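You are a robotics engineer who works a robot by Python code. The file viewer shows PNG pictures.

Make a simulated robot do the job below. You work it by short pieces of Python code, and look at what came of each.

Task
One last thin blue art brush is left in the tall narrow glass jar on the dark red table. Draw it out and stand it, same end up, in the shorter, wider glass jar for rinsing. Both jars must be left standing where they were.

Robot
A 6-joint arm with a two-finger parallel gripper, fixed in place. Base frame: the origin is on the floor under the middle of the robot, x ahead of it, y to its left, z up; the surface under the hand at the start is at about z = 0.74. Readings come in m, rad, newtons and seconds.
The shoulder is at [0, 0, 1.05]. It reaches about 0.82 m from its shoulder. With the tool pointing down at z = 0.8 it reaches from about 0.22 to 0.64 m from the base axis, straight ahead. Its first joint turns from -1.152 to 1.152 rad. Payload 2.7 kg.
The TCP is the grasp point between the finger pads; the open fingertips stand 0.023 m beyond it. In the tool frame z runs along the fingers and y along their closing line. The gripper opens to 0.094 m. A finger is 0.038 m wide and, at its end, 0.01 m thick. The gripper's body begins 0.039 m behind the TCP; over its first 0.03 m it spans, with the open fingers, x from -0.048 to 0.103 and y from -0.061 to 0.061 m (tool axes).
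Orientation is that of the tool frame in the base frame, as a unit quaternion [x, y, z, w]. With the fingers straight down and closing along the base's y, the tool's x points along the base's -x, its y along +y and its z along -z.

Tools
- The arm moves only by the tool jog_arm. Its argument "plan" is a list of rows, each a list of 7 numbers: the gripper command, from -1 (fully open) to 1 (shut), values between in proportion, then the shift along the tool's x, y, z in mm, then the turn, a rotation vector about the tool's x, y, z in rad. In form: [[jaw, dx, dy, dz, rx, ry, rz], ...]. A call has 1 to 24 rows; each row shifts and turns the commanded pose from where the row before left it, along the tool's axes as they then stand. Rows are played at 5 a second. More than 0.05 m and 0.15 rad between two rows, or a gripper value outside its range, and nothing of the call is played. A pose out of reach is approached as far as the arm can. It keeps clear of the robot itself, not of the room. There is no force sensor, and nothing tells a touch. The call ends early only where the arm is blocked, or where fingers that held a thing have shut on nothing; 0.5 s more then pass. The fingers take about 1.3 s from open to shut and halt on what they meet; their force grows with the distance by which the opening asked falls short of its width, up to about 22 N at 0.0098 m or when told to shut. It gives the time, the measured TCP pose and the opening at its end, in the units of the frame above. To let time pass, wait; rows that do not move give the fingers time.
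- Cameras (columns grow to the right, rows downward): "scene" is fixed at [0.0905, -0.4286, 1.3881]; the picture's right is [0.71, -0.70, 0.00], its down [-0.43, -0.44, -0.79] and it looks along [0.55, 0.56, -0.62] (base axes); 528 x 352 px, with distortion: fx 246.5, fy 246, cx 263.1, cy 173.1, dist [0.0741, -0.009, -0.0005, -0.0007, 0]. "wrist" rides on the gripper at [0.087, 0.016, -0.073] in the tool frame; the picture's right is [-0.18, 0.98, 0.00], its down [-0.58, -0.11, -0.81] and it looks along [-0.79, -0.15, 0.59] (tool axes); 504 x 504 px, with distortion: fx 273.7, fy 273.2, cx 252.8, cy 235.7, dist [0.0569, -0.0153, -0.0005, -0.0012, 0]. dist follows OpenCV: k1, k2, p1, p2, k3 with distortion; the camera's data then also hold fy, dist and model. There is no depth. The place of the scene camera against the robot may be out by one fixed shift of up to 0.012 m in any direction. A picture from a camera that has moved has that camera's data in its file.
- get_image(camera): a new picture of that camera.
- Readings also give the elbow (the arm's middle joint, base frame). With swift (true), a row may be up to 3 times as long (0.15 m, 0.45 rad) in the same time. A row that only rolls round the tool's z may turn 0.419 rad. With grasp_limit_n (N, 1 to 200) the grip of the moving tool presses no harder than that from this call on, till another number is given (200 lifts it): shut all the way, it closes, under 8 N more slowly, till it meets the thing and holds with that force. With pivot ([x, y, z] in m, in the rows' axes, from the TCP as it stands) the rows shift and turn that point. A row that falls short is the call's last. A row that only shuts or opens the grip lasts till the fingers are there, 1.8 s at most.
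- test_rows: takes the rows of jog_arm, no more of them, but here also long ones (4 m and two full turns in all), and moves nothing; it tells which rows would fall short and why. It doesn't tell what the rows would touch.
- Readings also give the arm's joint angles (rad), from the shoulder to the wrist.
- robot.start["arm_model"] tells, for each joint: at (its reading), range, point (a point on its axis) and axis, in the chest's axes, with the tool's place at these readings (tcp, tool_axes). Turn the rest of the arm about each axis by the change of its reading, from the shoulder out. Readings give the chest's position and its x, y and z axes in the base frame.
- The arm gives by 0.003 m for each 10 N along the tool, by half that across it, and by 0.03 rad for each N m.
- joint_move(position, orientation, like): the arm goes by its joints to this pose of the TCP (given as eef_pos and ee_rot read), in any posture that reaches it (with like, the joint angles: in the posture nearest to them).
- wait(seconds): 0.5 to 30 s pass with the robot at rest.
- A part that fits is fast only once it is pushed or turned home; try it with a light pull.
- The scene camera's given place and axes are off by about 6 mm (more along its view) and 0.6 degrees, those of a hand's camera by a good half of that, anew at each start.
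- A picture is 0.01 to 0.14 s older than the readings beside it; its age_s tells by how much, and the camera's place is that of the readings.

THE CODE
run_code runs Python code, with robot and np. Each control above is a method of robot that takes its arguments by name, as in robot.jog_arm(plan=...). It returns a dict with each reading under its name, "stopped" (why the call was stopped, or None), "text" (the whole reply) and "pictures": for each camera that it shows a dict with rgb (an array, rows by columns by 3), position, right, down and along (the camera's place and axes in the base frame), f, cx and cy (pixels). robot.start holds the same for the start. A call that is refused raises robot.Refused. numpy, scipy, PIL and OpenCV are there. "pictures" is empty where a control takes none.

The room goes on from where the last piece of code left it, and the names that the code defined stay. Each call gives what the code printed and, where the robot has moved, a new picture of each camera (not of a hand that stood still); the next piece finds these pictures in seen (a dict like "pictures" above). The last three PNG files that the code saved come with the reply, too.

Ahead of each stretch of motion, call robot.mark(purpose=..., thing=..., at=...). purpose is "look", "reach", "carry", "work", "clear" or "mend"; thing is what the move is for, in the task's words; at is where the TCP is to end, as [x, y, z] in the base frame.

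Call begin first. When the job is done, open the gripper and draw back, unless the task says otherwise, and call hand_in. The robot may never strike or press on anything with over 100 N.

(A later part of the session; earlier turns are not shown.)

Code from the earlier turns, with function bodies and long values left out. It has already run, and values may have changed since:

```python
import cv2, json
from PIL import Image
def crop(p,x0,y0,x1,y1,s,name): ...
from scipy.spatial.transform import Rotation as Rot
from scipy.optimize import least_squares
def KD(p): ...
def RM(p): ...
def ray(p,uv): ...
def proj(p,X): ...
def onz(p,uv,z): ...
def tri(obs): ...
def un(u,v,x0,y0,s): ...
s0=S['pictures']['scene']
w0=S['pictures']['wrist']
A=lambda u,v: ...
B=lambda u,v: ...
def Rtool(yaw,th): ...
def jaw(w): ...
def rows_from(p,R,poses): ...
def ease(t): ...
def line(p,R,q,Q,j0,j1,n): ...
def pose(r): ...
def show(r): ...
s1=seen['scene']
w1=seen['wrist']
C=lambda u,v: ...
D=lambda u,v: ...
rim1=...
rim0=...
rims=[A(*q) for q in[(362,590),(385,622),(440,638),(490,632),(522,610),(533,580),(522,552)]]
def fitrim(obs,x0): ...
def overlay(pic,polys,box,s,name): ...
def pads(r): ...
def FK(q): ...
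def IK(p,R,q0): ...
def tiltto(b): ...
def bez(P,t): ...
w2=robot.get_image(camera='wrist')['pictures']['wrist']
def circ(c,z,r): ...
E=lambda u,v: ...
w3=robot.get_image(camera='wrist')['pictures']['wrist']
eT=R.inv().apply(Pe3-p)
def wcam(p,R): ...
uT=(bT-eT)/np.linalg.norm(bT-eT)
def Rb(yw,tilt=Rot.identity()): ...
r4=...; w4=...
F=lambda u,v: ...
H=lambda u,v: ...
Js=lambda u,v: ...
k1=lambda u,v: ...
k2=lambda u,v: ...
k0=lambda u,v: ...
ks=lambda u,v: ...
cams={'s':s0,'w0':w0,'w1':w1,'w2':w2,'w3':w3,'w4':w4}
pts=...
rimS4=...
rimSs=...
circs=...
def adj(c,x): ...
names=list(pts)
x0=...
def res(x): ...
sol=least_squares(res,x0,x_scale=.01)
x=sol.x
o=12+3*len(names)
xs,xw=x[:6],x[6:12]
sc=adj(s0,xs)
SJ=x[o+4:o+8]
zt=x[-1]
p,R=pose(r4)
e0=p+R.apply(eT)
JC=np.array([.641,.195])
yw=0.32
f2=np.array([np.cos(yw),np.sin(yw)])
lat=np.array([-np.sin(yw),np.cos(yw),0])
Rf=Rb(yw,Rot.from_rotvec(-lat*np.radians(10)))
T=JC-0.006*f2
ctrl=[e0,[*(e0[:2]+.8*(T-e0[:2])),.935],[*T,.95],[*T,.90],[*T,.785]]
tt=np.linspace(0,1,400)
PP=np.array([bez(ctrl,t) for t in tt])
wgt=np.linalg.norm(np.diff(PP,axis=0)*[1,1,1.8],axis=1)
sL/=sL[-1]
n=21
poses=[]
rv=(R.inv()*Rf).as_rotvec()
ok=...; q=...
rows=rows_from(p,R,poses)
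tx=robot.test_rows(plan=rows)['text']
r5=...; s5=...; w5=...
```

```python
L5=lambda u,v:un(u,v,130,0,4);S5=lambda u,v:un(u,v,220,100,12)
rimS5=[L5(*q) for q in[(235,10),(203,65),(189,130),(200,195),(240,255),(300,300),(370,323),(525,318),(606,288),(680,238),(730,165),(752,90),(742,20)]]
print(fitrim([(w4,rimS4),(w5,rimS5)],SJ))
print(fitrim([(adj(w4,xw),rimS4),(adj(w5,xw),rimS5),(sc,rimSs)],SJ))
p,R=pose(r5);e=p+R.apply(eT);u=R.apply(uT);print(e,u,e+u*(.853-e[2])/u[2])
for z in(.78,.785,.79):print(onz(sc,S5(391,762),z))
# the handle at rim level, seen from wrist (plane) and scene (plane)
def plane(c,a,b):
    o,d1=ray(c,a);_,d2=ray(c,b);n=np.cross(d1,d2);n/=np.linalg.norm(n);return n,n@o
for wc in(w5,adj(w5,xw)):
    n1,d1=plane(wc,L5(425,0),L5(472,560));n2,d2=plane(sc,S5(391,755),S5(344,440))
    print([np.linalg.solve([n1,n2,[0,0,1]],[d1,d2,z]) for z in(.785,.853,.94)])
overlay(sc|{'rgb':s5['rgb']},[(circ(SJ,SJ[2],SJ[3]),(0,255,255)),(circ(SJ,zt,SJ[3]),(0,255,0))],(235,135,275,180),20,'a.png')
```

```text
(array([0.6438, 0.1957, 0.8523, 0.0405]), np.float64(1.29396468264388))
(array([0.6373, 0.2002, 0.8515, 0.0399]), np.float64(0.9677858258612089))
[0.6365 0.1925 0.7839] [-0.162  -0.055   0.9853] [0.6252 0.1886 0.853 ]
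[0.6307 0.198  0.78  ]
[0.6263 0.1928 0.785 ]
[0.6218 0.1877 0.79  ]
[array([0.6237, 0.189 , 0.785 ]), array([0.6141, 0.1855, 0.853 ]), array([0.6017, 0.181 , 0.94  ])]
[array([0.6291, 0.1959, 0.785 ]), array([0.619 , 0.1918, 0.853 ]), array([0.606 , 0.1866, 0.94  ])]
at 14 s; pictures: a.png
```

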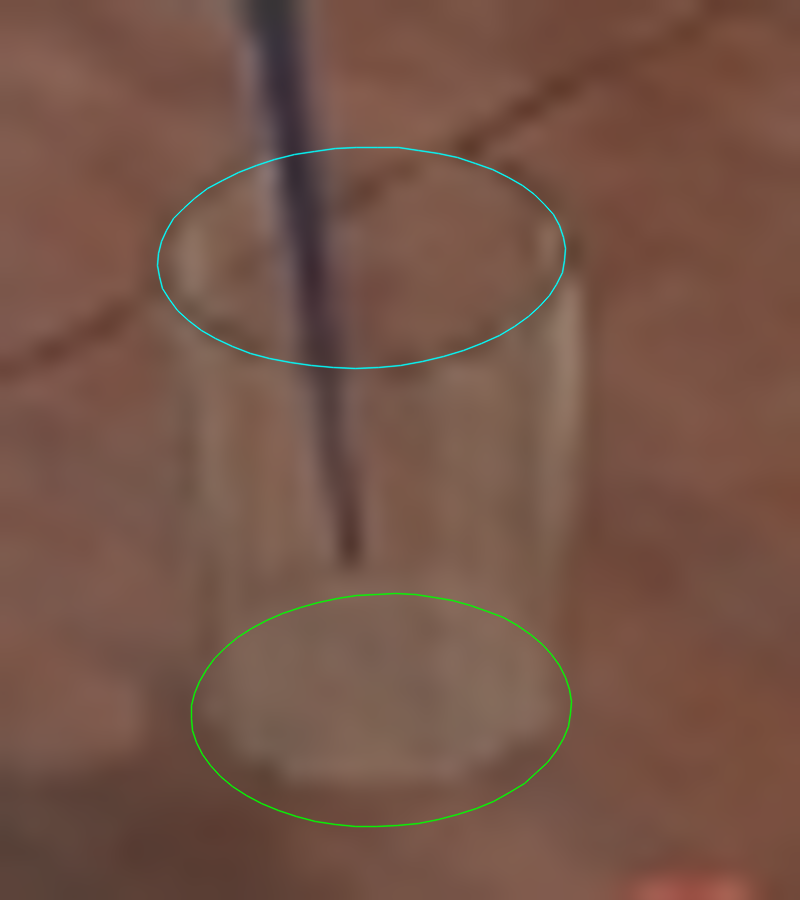

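```python
p,R=pose(r5);t=p+np.array([-.0056,-.002,-.037])
rows=rows_from(p,R,line(p,R,t,R,1,1,7))
robot.mark(purpose='carry',thing='thin blue art brush',at=t.tolist())
r6=robot.jog_arm(plan=rows);show(r6)
w6=robot.get_image(camera='wrist')['pictures']['wrist'];s6=robot.get_image(camera='scene')['pictures']['scene']
crop(w6,130,0,380,220,4,'a.png');crop(s6,220,100,290,185,12,'b.png')
p,R=pose(r6);e=p+R.apply(eT);u=R.apply(uT);print(e,e+u*(.853-e[2])/u[2])
def bluex(w,row):
    im=w['rgb'][row-1:row+2,205:275].astype(float).mean(0);m=(im[:,2]-im[:,0])>10;i=np.where(m)[0];return (int(i.min()+205),int(i.max()+205))
for w in(w4,w5,w6):print([bluex(w,r_) for r_ in(40,70,100,135)])
Image.fromarray(np.hstack([cv2.resize(w['rgb'][160:290,230:275],None,fx=7,fy=7,interpolation=cv2.INTER_CUBIC) for w in(w4,w5,w6)])).save('c.png')
```

```text
{'stopped': None, 'clock': 15.5, 'eef_pos': [0.5887, 0.1768, 0.9254], 'ee_rot': [-0.148, 0.94, 0.049, 0.304], 'gripper_width': 0.0065, 'joint angles': [-0.379, 0.803, 0.0, 1.503, -0.176, 0.213, 0.227]}
[0.6307 0.1902 0.7472] [0.6131 0.1842 0.853 ]
[(233, 245), (235, 248), (237, 252), (239, 256)]
[(234, 245), (236, 248), (237, 252), (240, 256)]
[(236, 245), (237, 248), (238, 252), (240, 256)]
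at 16 s; pictures: scene, wrist, a.png, b.png, c.png
```

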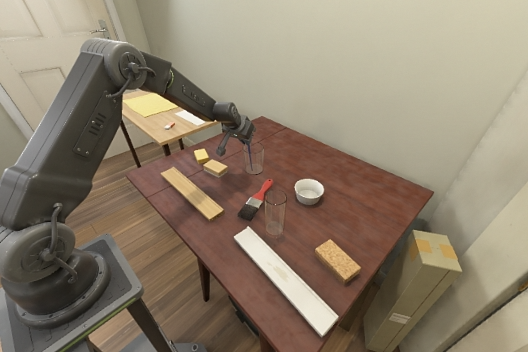

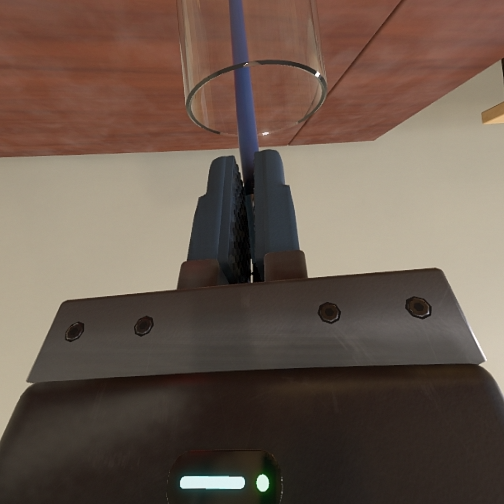

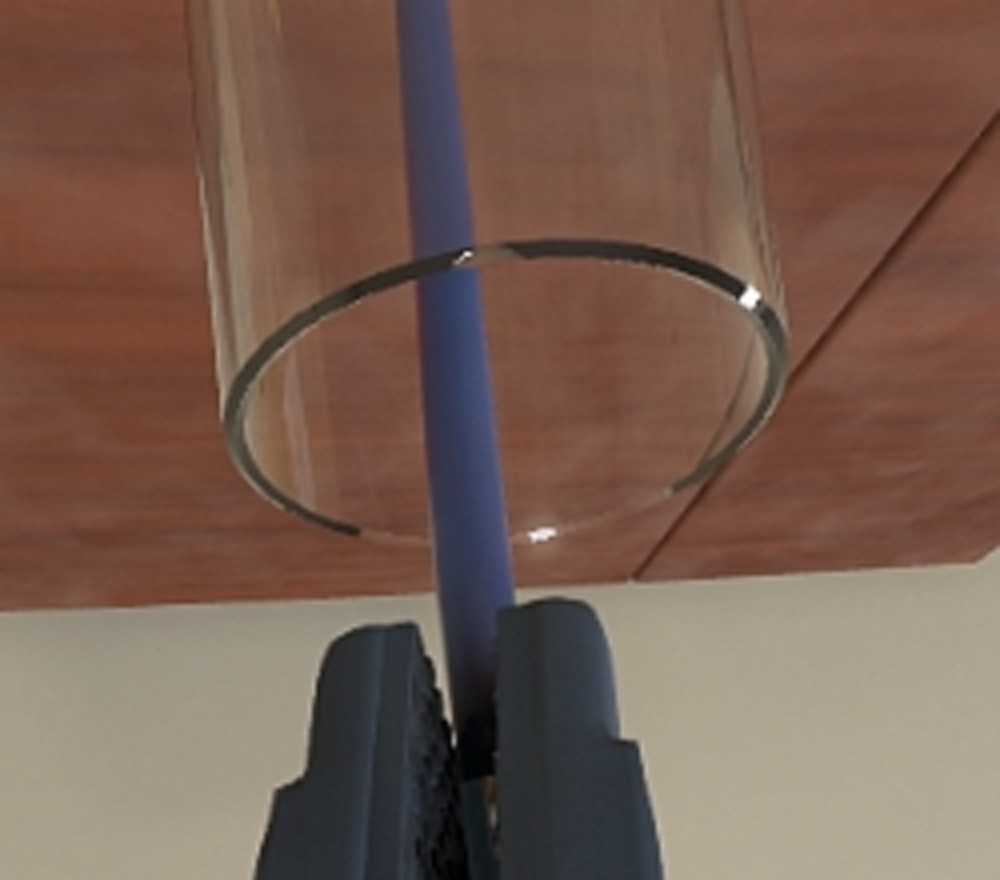

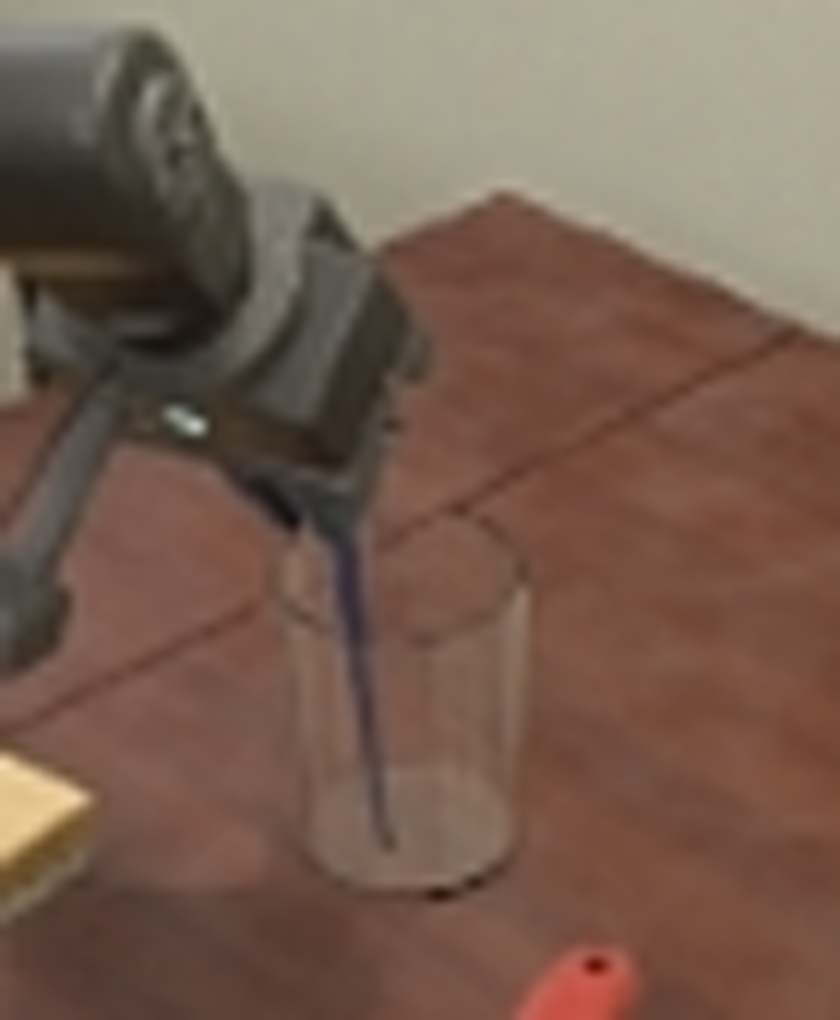

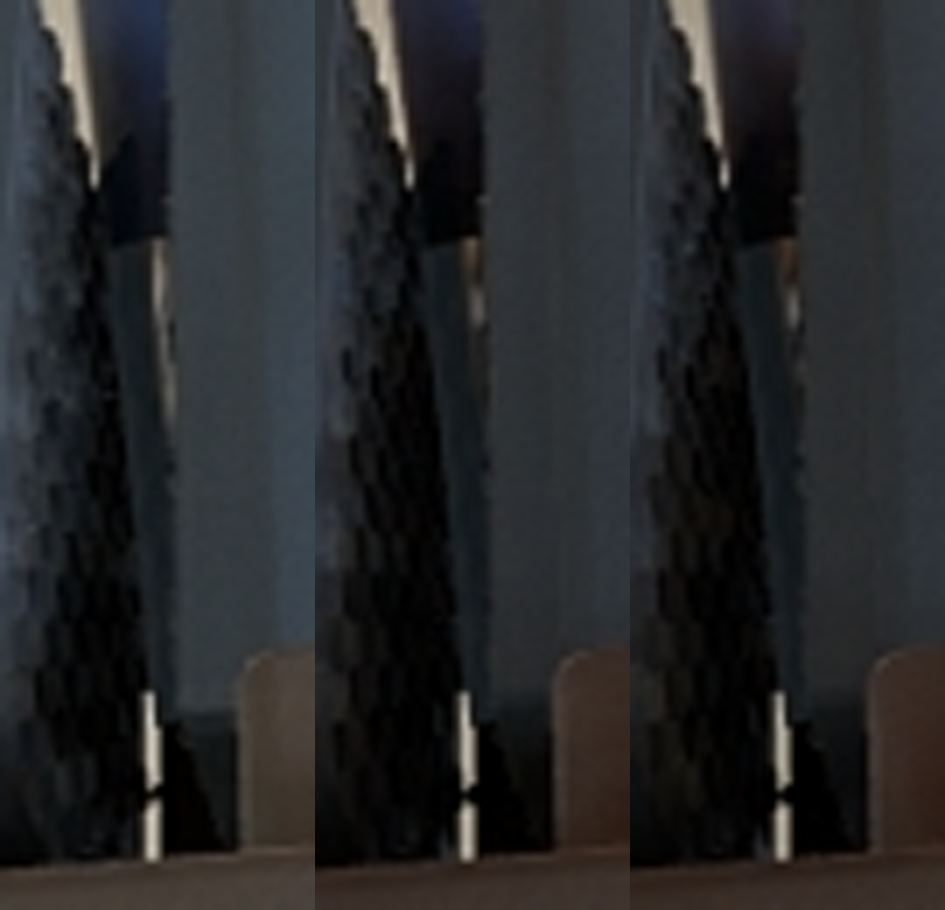

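```python
rimS6=[L5(*q) for q in[(233,425),(255,365),(320,312),(400,275),(520,249),(600,249),(690,268),(750,297),(778,350),(760,410),(715,462),(670,492),(540,535),(360,533),(290,505),(250,470)]]
print(fitrim([(w4,rimS4),(w6,rimS6)],SJ),fitrim([(w4,rimS4),(w5,rimS5)],SJ))
Image.fromarray(np.hstack([cv2.resize(s['rgb'][135:180,238:270],None,fx=14,fy=14,interpolation=cv2.INTER_CUBIC) for s in(s0,s5,s6)])).save('a.png')
overlay(w6,[(circ([.6438,.1957],.8523,.0405),(0,255,255))],(130,0,380,220),4,'b.png')
for z in(.742,.747):print(onz(sc,S5(388,852),z))
```

```text
(array([0.6473, 0.1974, 0.8502, 0.0427]), np.float64(1.4438468597498828)) (array([0.6438, 0.1957, 0.8523, 0.0405]), np.float64(1.29396468264388))
[0.6277 0.1983 0.742 ]
[0.6235 0.1935 0.747 ]
at 16 s; pictures: a.png, b.png
```

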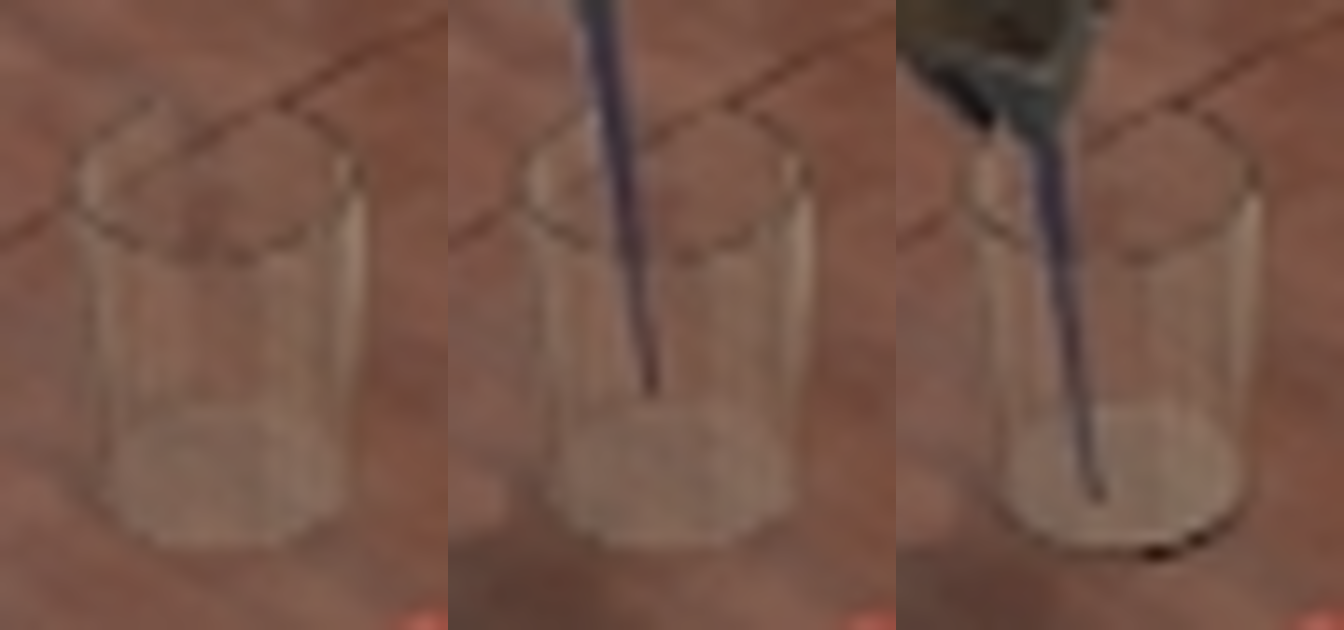

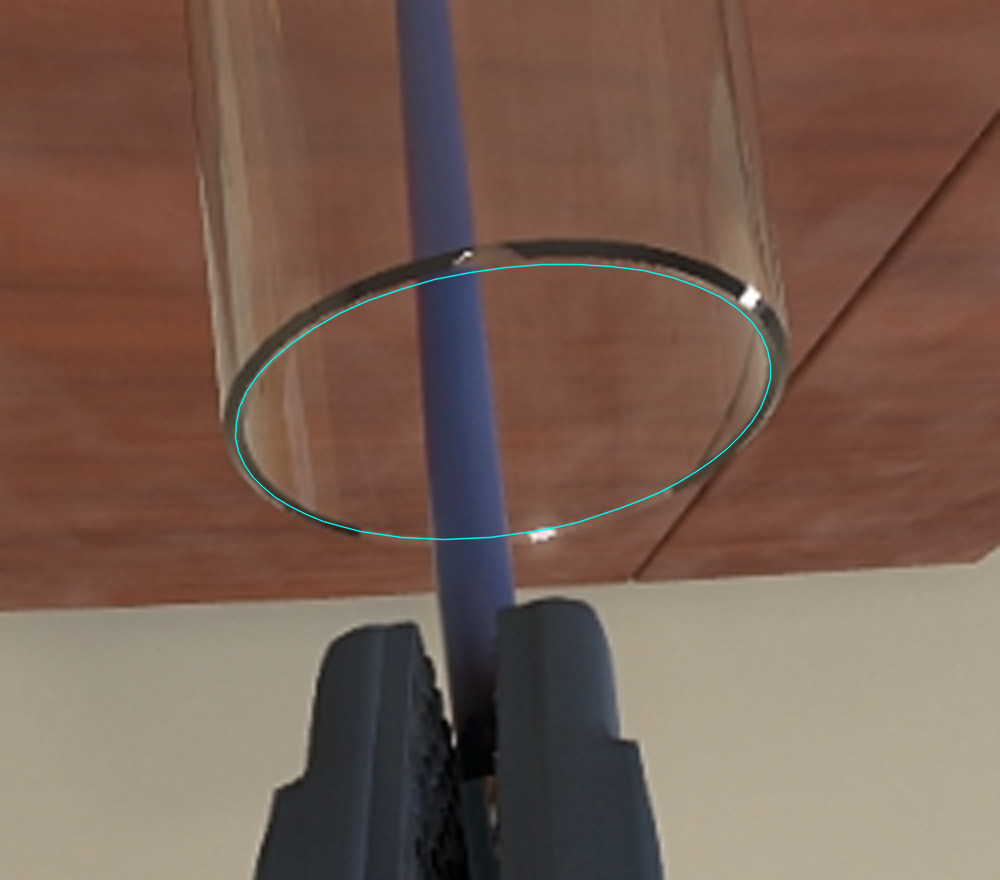

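```python
p,R=pose(r6)
robot.mark(purpose='clear',thing='thin blue art brush',at=p.tolist())
r7=robot.jog_arm(plan=[[jaw(0.04),0,0,0,0,0,0]]);show(r7)
w7=robot.get_image(camera='wrist')['pictures']['wrist'];s7=robot.get_image(camera='scene')['pictures']['scene']
overlay(w7,[(circ([.6438,.1957],.8523,.0405),(0,255,255))],(130,0,380,300),4,'a.png');crop(s7,220,100,290,185,12,'b.png')
```

```text
{'stopped': None, 'clock': 16.7, 'eef_pos': [0.5886, 0.1767, 0.9253], 'ee_rot': [-0.148, 0.94, 0.049, 0.304], 'gripper_width': 0.0397, 'joint angles': [-0.379, 0.803, 0.0, 1.503, -0.176, 0.213, 0.227]}
at 17 s; pictures: scene, wrist, a.png, b.png
```

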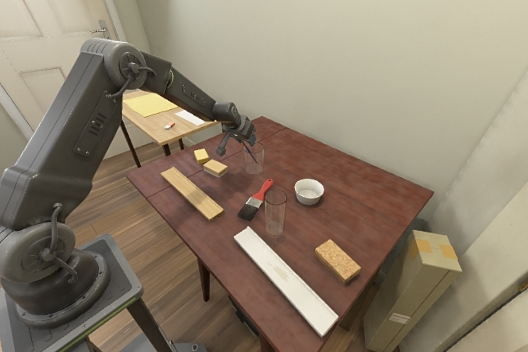

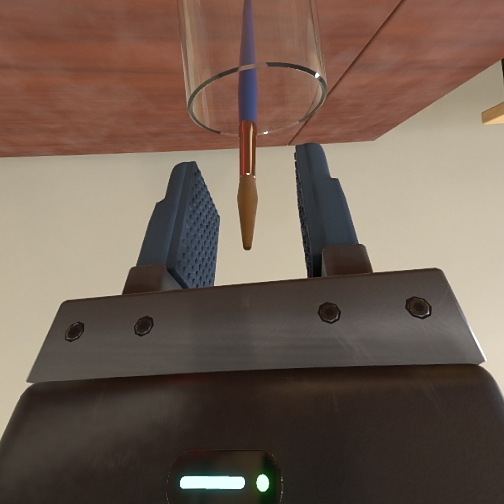

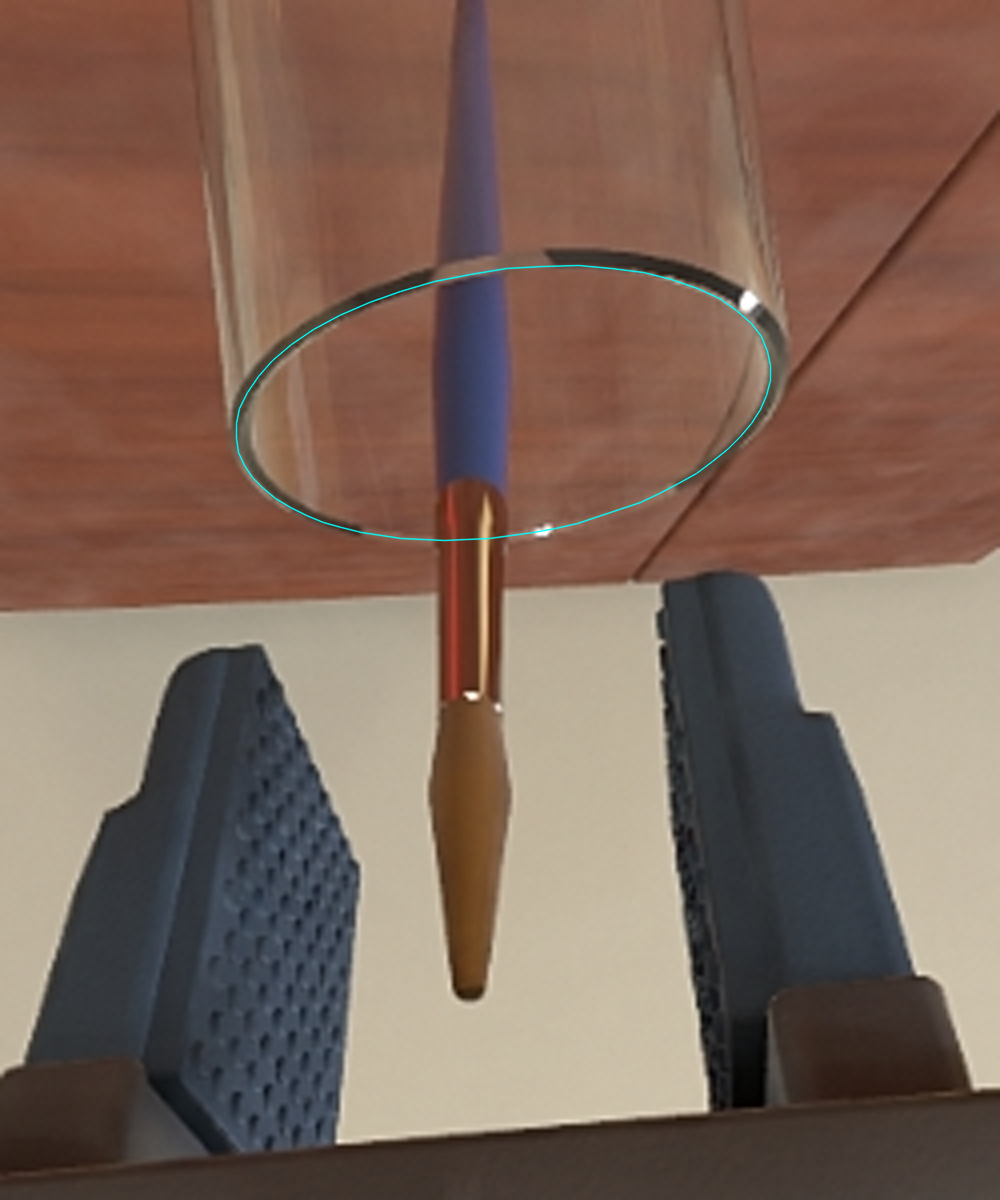

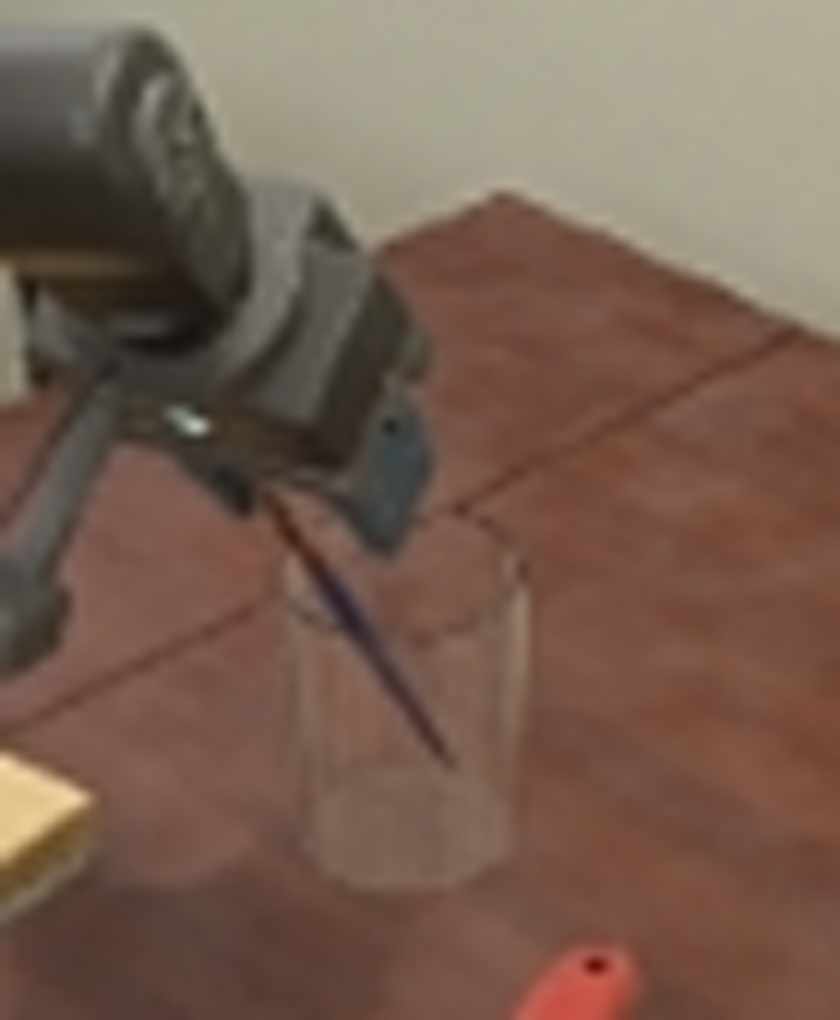

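```python
w8=robot.get_image(camera='wrist')['pictures']['wrist'];r8=robot.get_image(camera='scene');s8=r8['pictures']['scene']
wa=adj(w7,xw)
n1,d1=plane(wa,L5(471,0),L5(470,995));n2,d2=plane(sc,S5(452,767),S5(272,500))
u=np.cross(n1,n2);u/=np.linalg.norm(u)*np.sign(u[2]);X0=np.linalg.solve([n1,n2,[0,0,1]],[d1,d2,.852]);print(u,np.degrees(np.arccos(u[2])),X0)
def online(c,uv):
    o_,d=ray(c,uv);ab=np.linalg.lstsq(np.c_[u,-d],o_-X0,rcond=None)[0];return X0+u*ab[0]
tip=online(wa,L5(470,993));ft=online(wa,L5(471,712));bt=online(wa,L5(472,493));en=online(sc,S5(455,771))
print(tip,ft,bt,en,np.linalg.norm(tip-bt),np.linalg.norm(bt-en),bt-u*.167,np.linalg.norm(en[:2]-[.6373,.2002]))
p,R=pose(r7);print([R.inv().apply(X-p) for X in(tip,ft,bt)])
avg=np.mean([robot.get_image(camera='scene')['pictures']['scene']['rgb'] for _ in range(4)],0).astype(np.uint8)
crop(avg,235,135,275,180,20,'a.png');crop(w8,130,0,380,300,3,'b.png')
```

```text
[-0.5036 -0.1741  0.8462] 32.195512986049245 [0.6108 0.191  0.852 ]
[0.5619 0.1741 0.9341] [0.5777 0.1796 0.9076] [0.5947 0.1855 0.879 ] [0.6742 0.2129 0.7455] 0.06519827554625267 0.15776892745889948 [0.6788 0.2145 0.7376] 0.039000323008193845
[array([ 0.0161,  0.0058, -0.0225]), array([0.0181, 0.0061, 0.0088]), array([0.0202, 0.0064, 0.0425])]
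at 17 s; pictures: a.png, b.png
```

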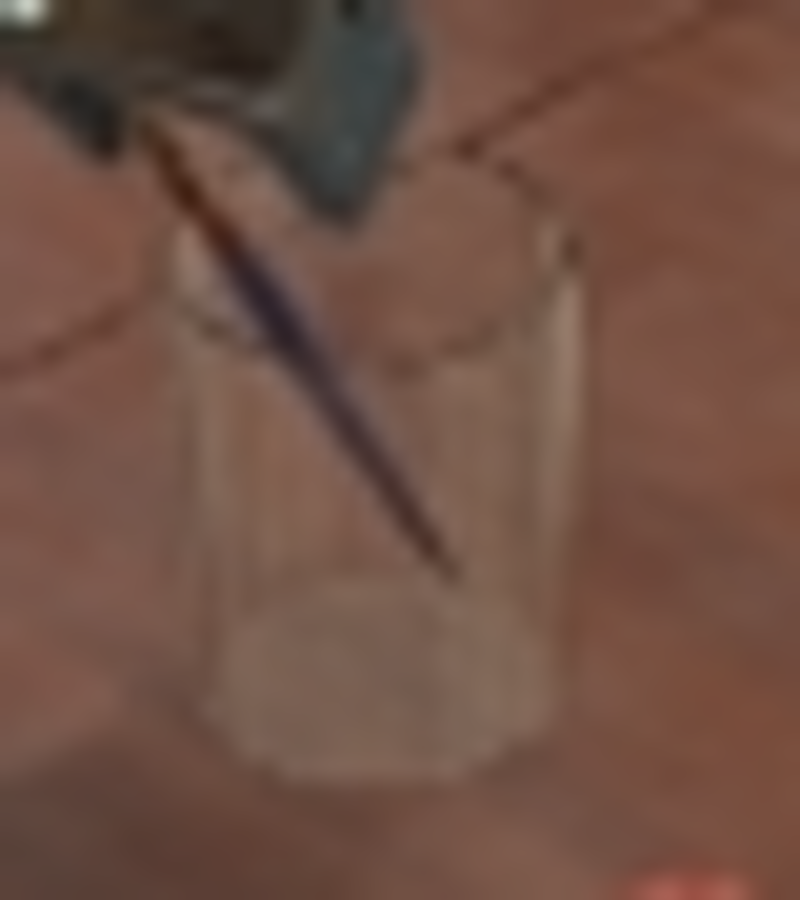

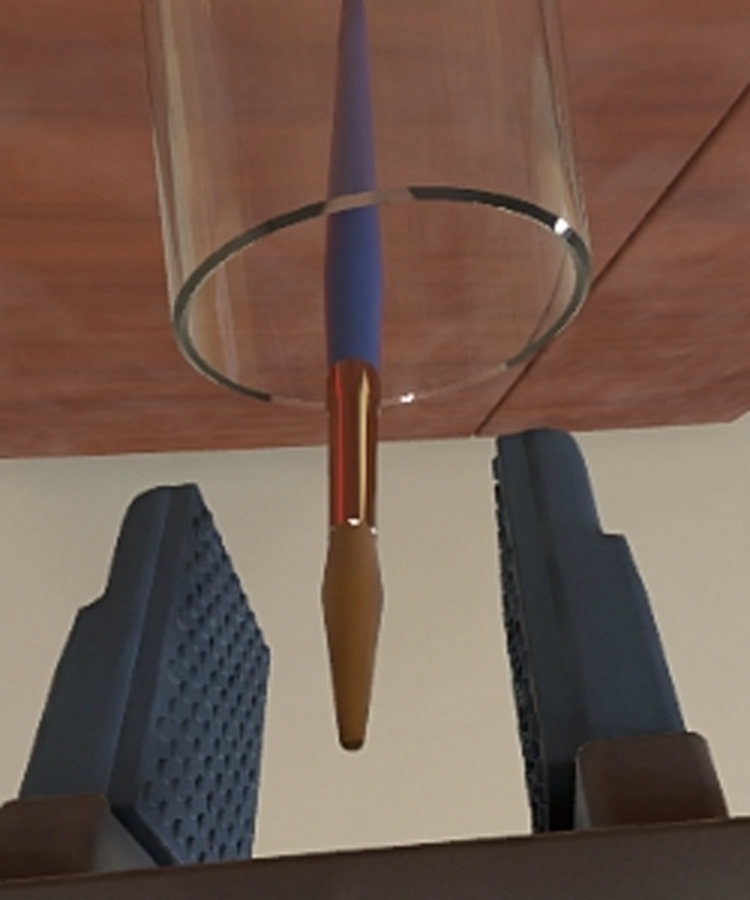

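```python
p,R=pose(r7);t=p+np.r_[-0.085*f2,0.125]
poses=[(a,b,max(-1,jaw(0.04)-0.25*(i+1))) for i,(a,b,_) in enumerate(line(p,R,t,R,0,0,9))]
rows=rows_from(p,R,poses);tx=robot.test_rows(plan=rows)['text'];print(tx)
robot.mark(purpose='clear',thing='thin blue art brush',at=t.tolist())
r9=robot.jog_arm(plan=rows);show(r9)
w9=robot.get_image(camera='wrist')['pictures']['wrist'];s9=robot.get_image(camera='scene')['pictures']['scene']
Image.fromarray(np.hstack([cv2.resize(s['rgb'][120:245,225:300],None,fx=8,fy=8,interpolation=cv2.INTER_CUBIC) for s in(s0,s9)])).save('a.png')
crop(w9,150,0,380,150,4,'b.png')
```

```text
every row is in reach
{'stopped': None, 'clock': 19.0, 'eef_pos': [0.507, 0.1507, 1.0501], 'ee_rot': [-0.149, 0.939, 0.05, 0.305], 'gripper_width': 0.0941, 'joint angles': [-0.394, 0.363, 0.0, 1.801, -0.133, 0.354, 0.192]}
at 19 s; pictures: scene, wrist, a.png, b.png
```

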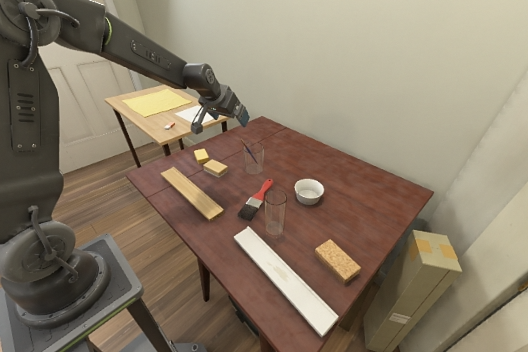

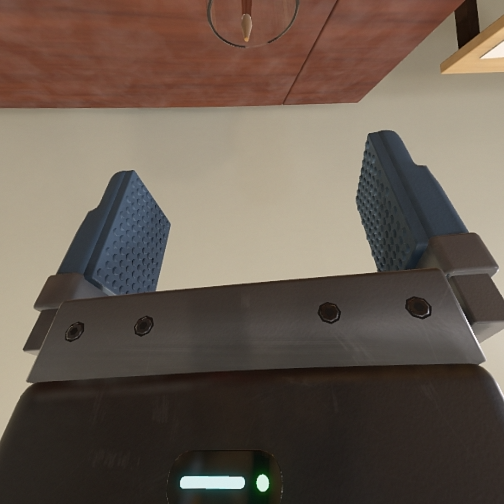

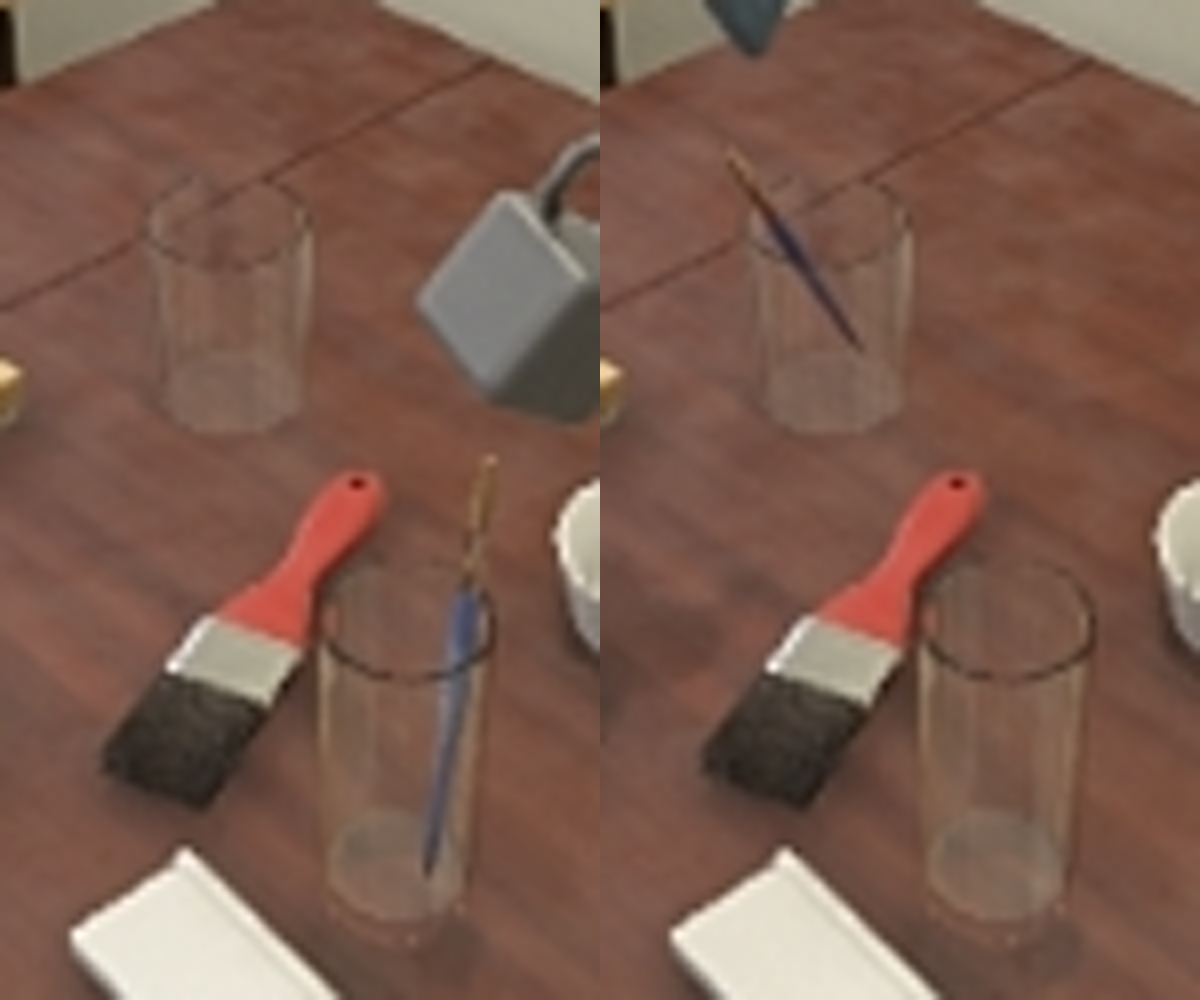

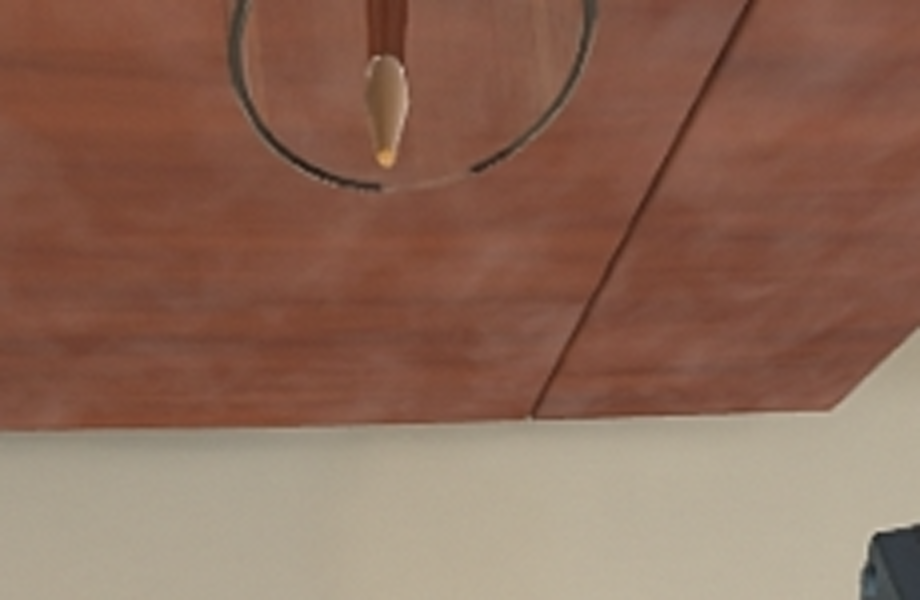

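```python
L9=lambda u,v:un(u,v,150,0,4)
for a,b in((w7,w9),(adj(w7,xw),adj(w9,xw))):
    tp,_=tri([(a,L5(470,993)),(b,L9(386,158))]);print(tp,_)
    for c in([.6438,.1957],[.6373,.2002]):
        h=np.linalg.norm(tp[:2]-c)+.037;print('  lean',np.degrees(np.arcsin(h/.2288)),'end z',tp[2]-np.sqrt(.2288**2-h*h))
for z in(.742,.747,.752,.757):
    X=onz(sc,un(262,352,225,120,8),z);print(z,np.linalg.norm(X[:2]-SJ[:2]))
```

```text
[0.5603 0.1691 0.9357] [0.0003, 0.0003]
  lean 32.99811270855039 end z 0.743816265467974
  lean 31.637787998904372 end z 0.7409121849687843
[0.5554 0.1734 0.9341] [0.0002, 0.0002]
  lean 34.05546785211023 end z 0.744490729288325
  lean 32.559077689010486 end z 0.7412094726860554
0.742 0.04296094836939735
0.747 0.036812516363198926
0.752 0.03093082241713393
0.757 0.025501104447189817
at 19 s; pictures: none, as the robot has not moved
```

Request:
hand_in()

```text
Handed in.
```

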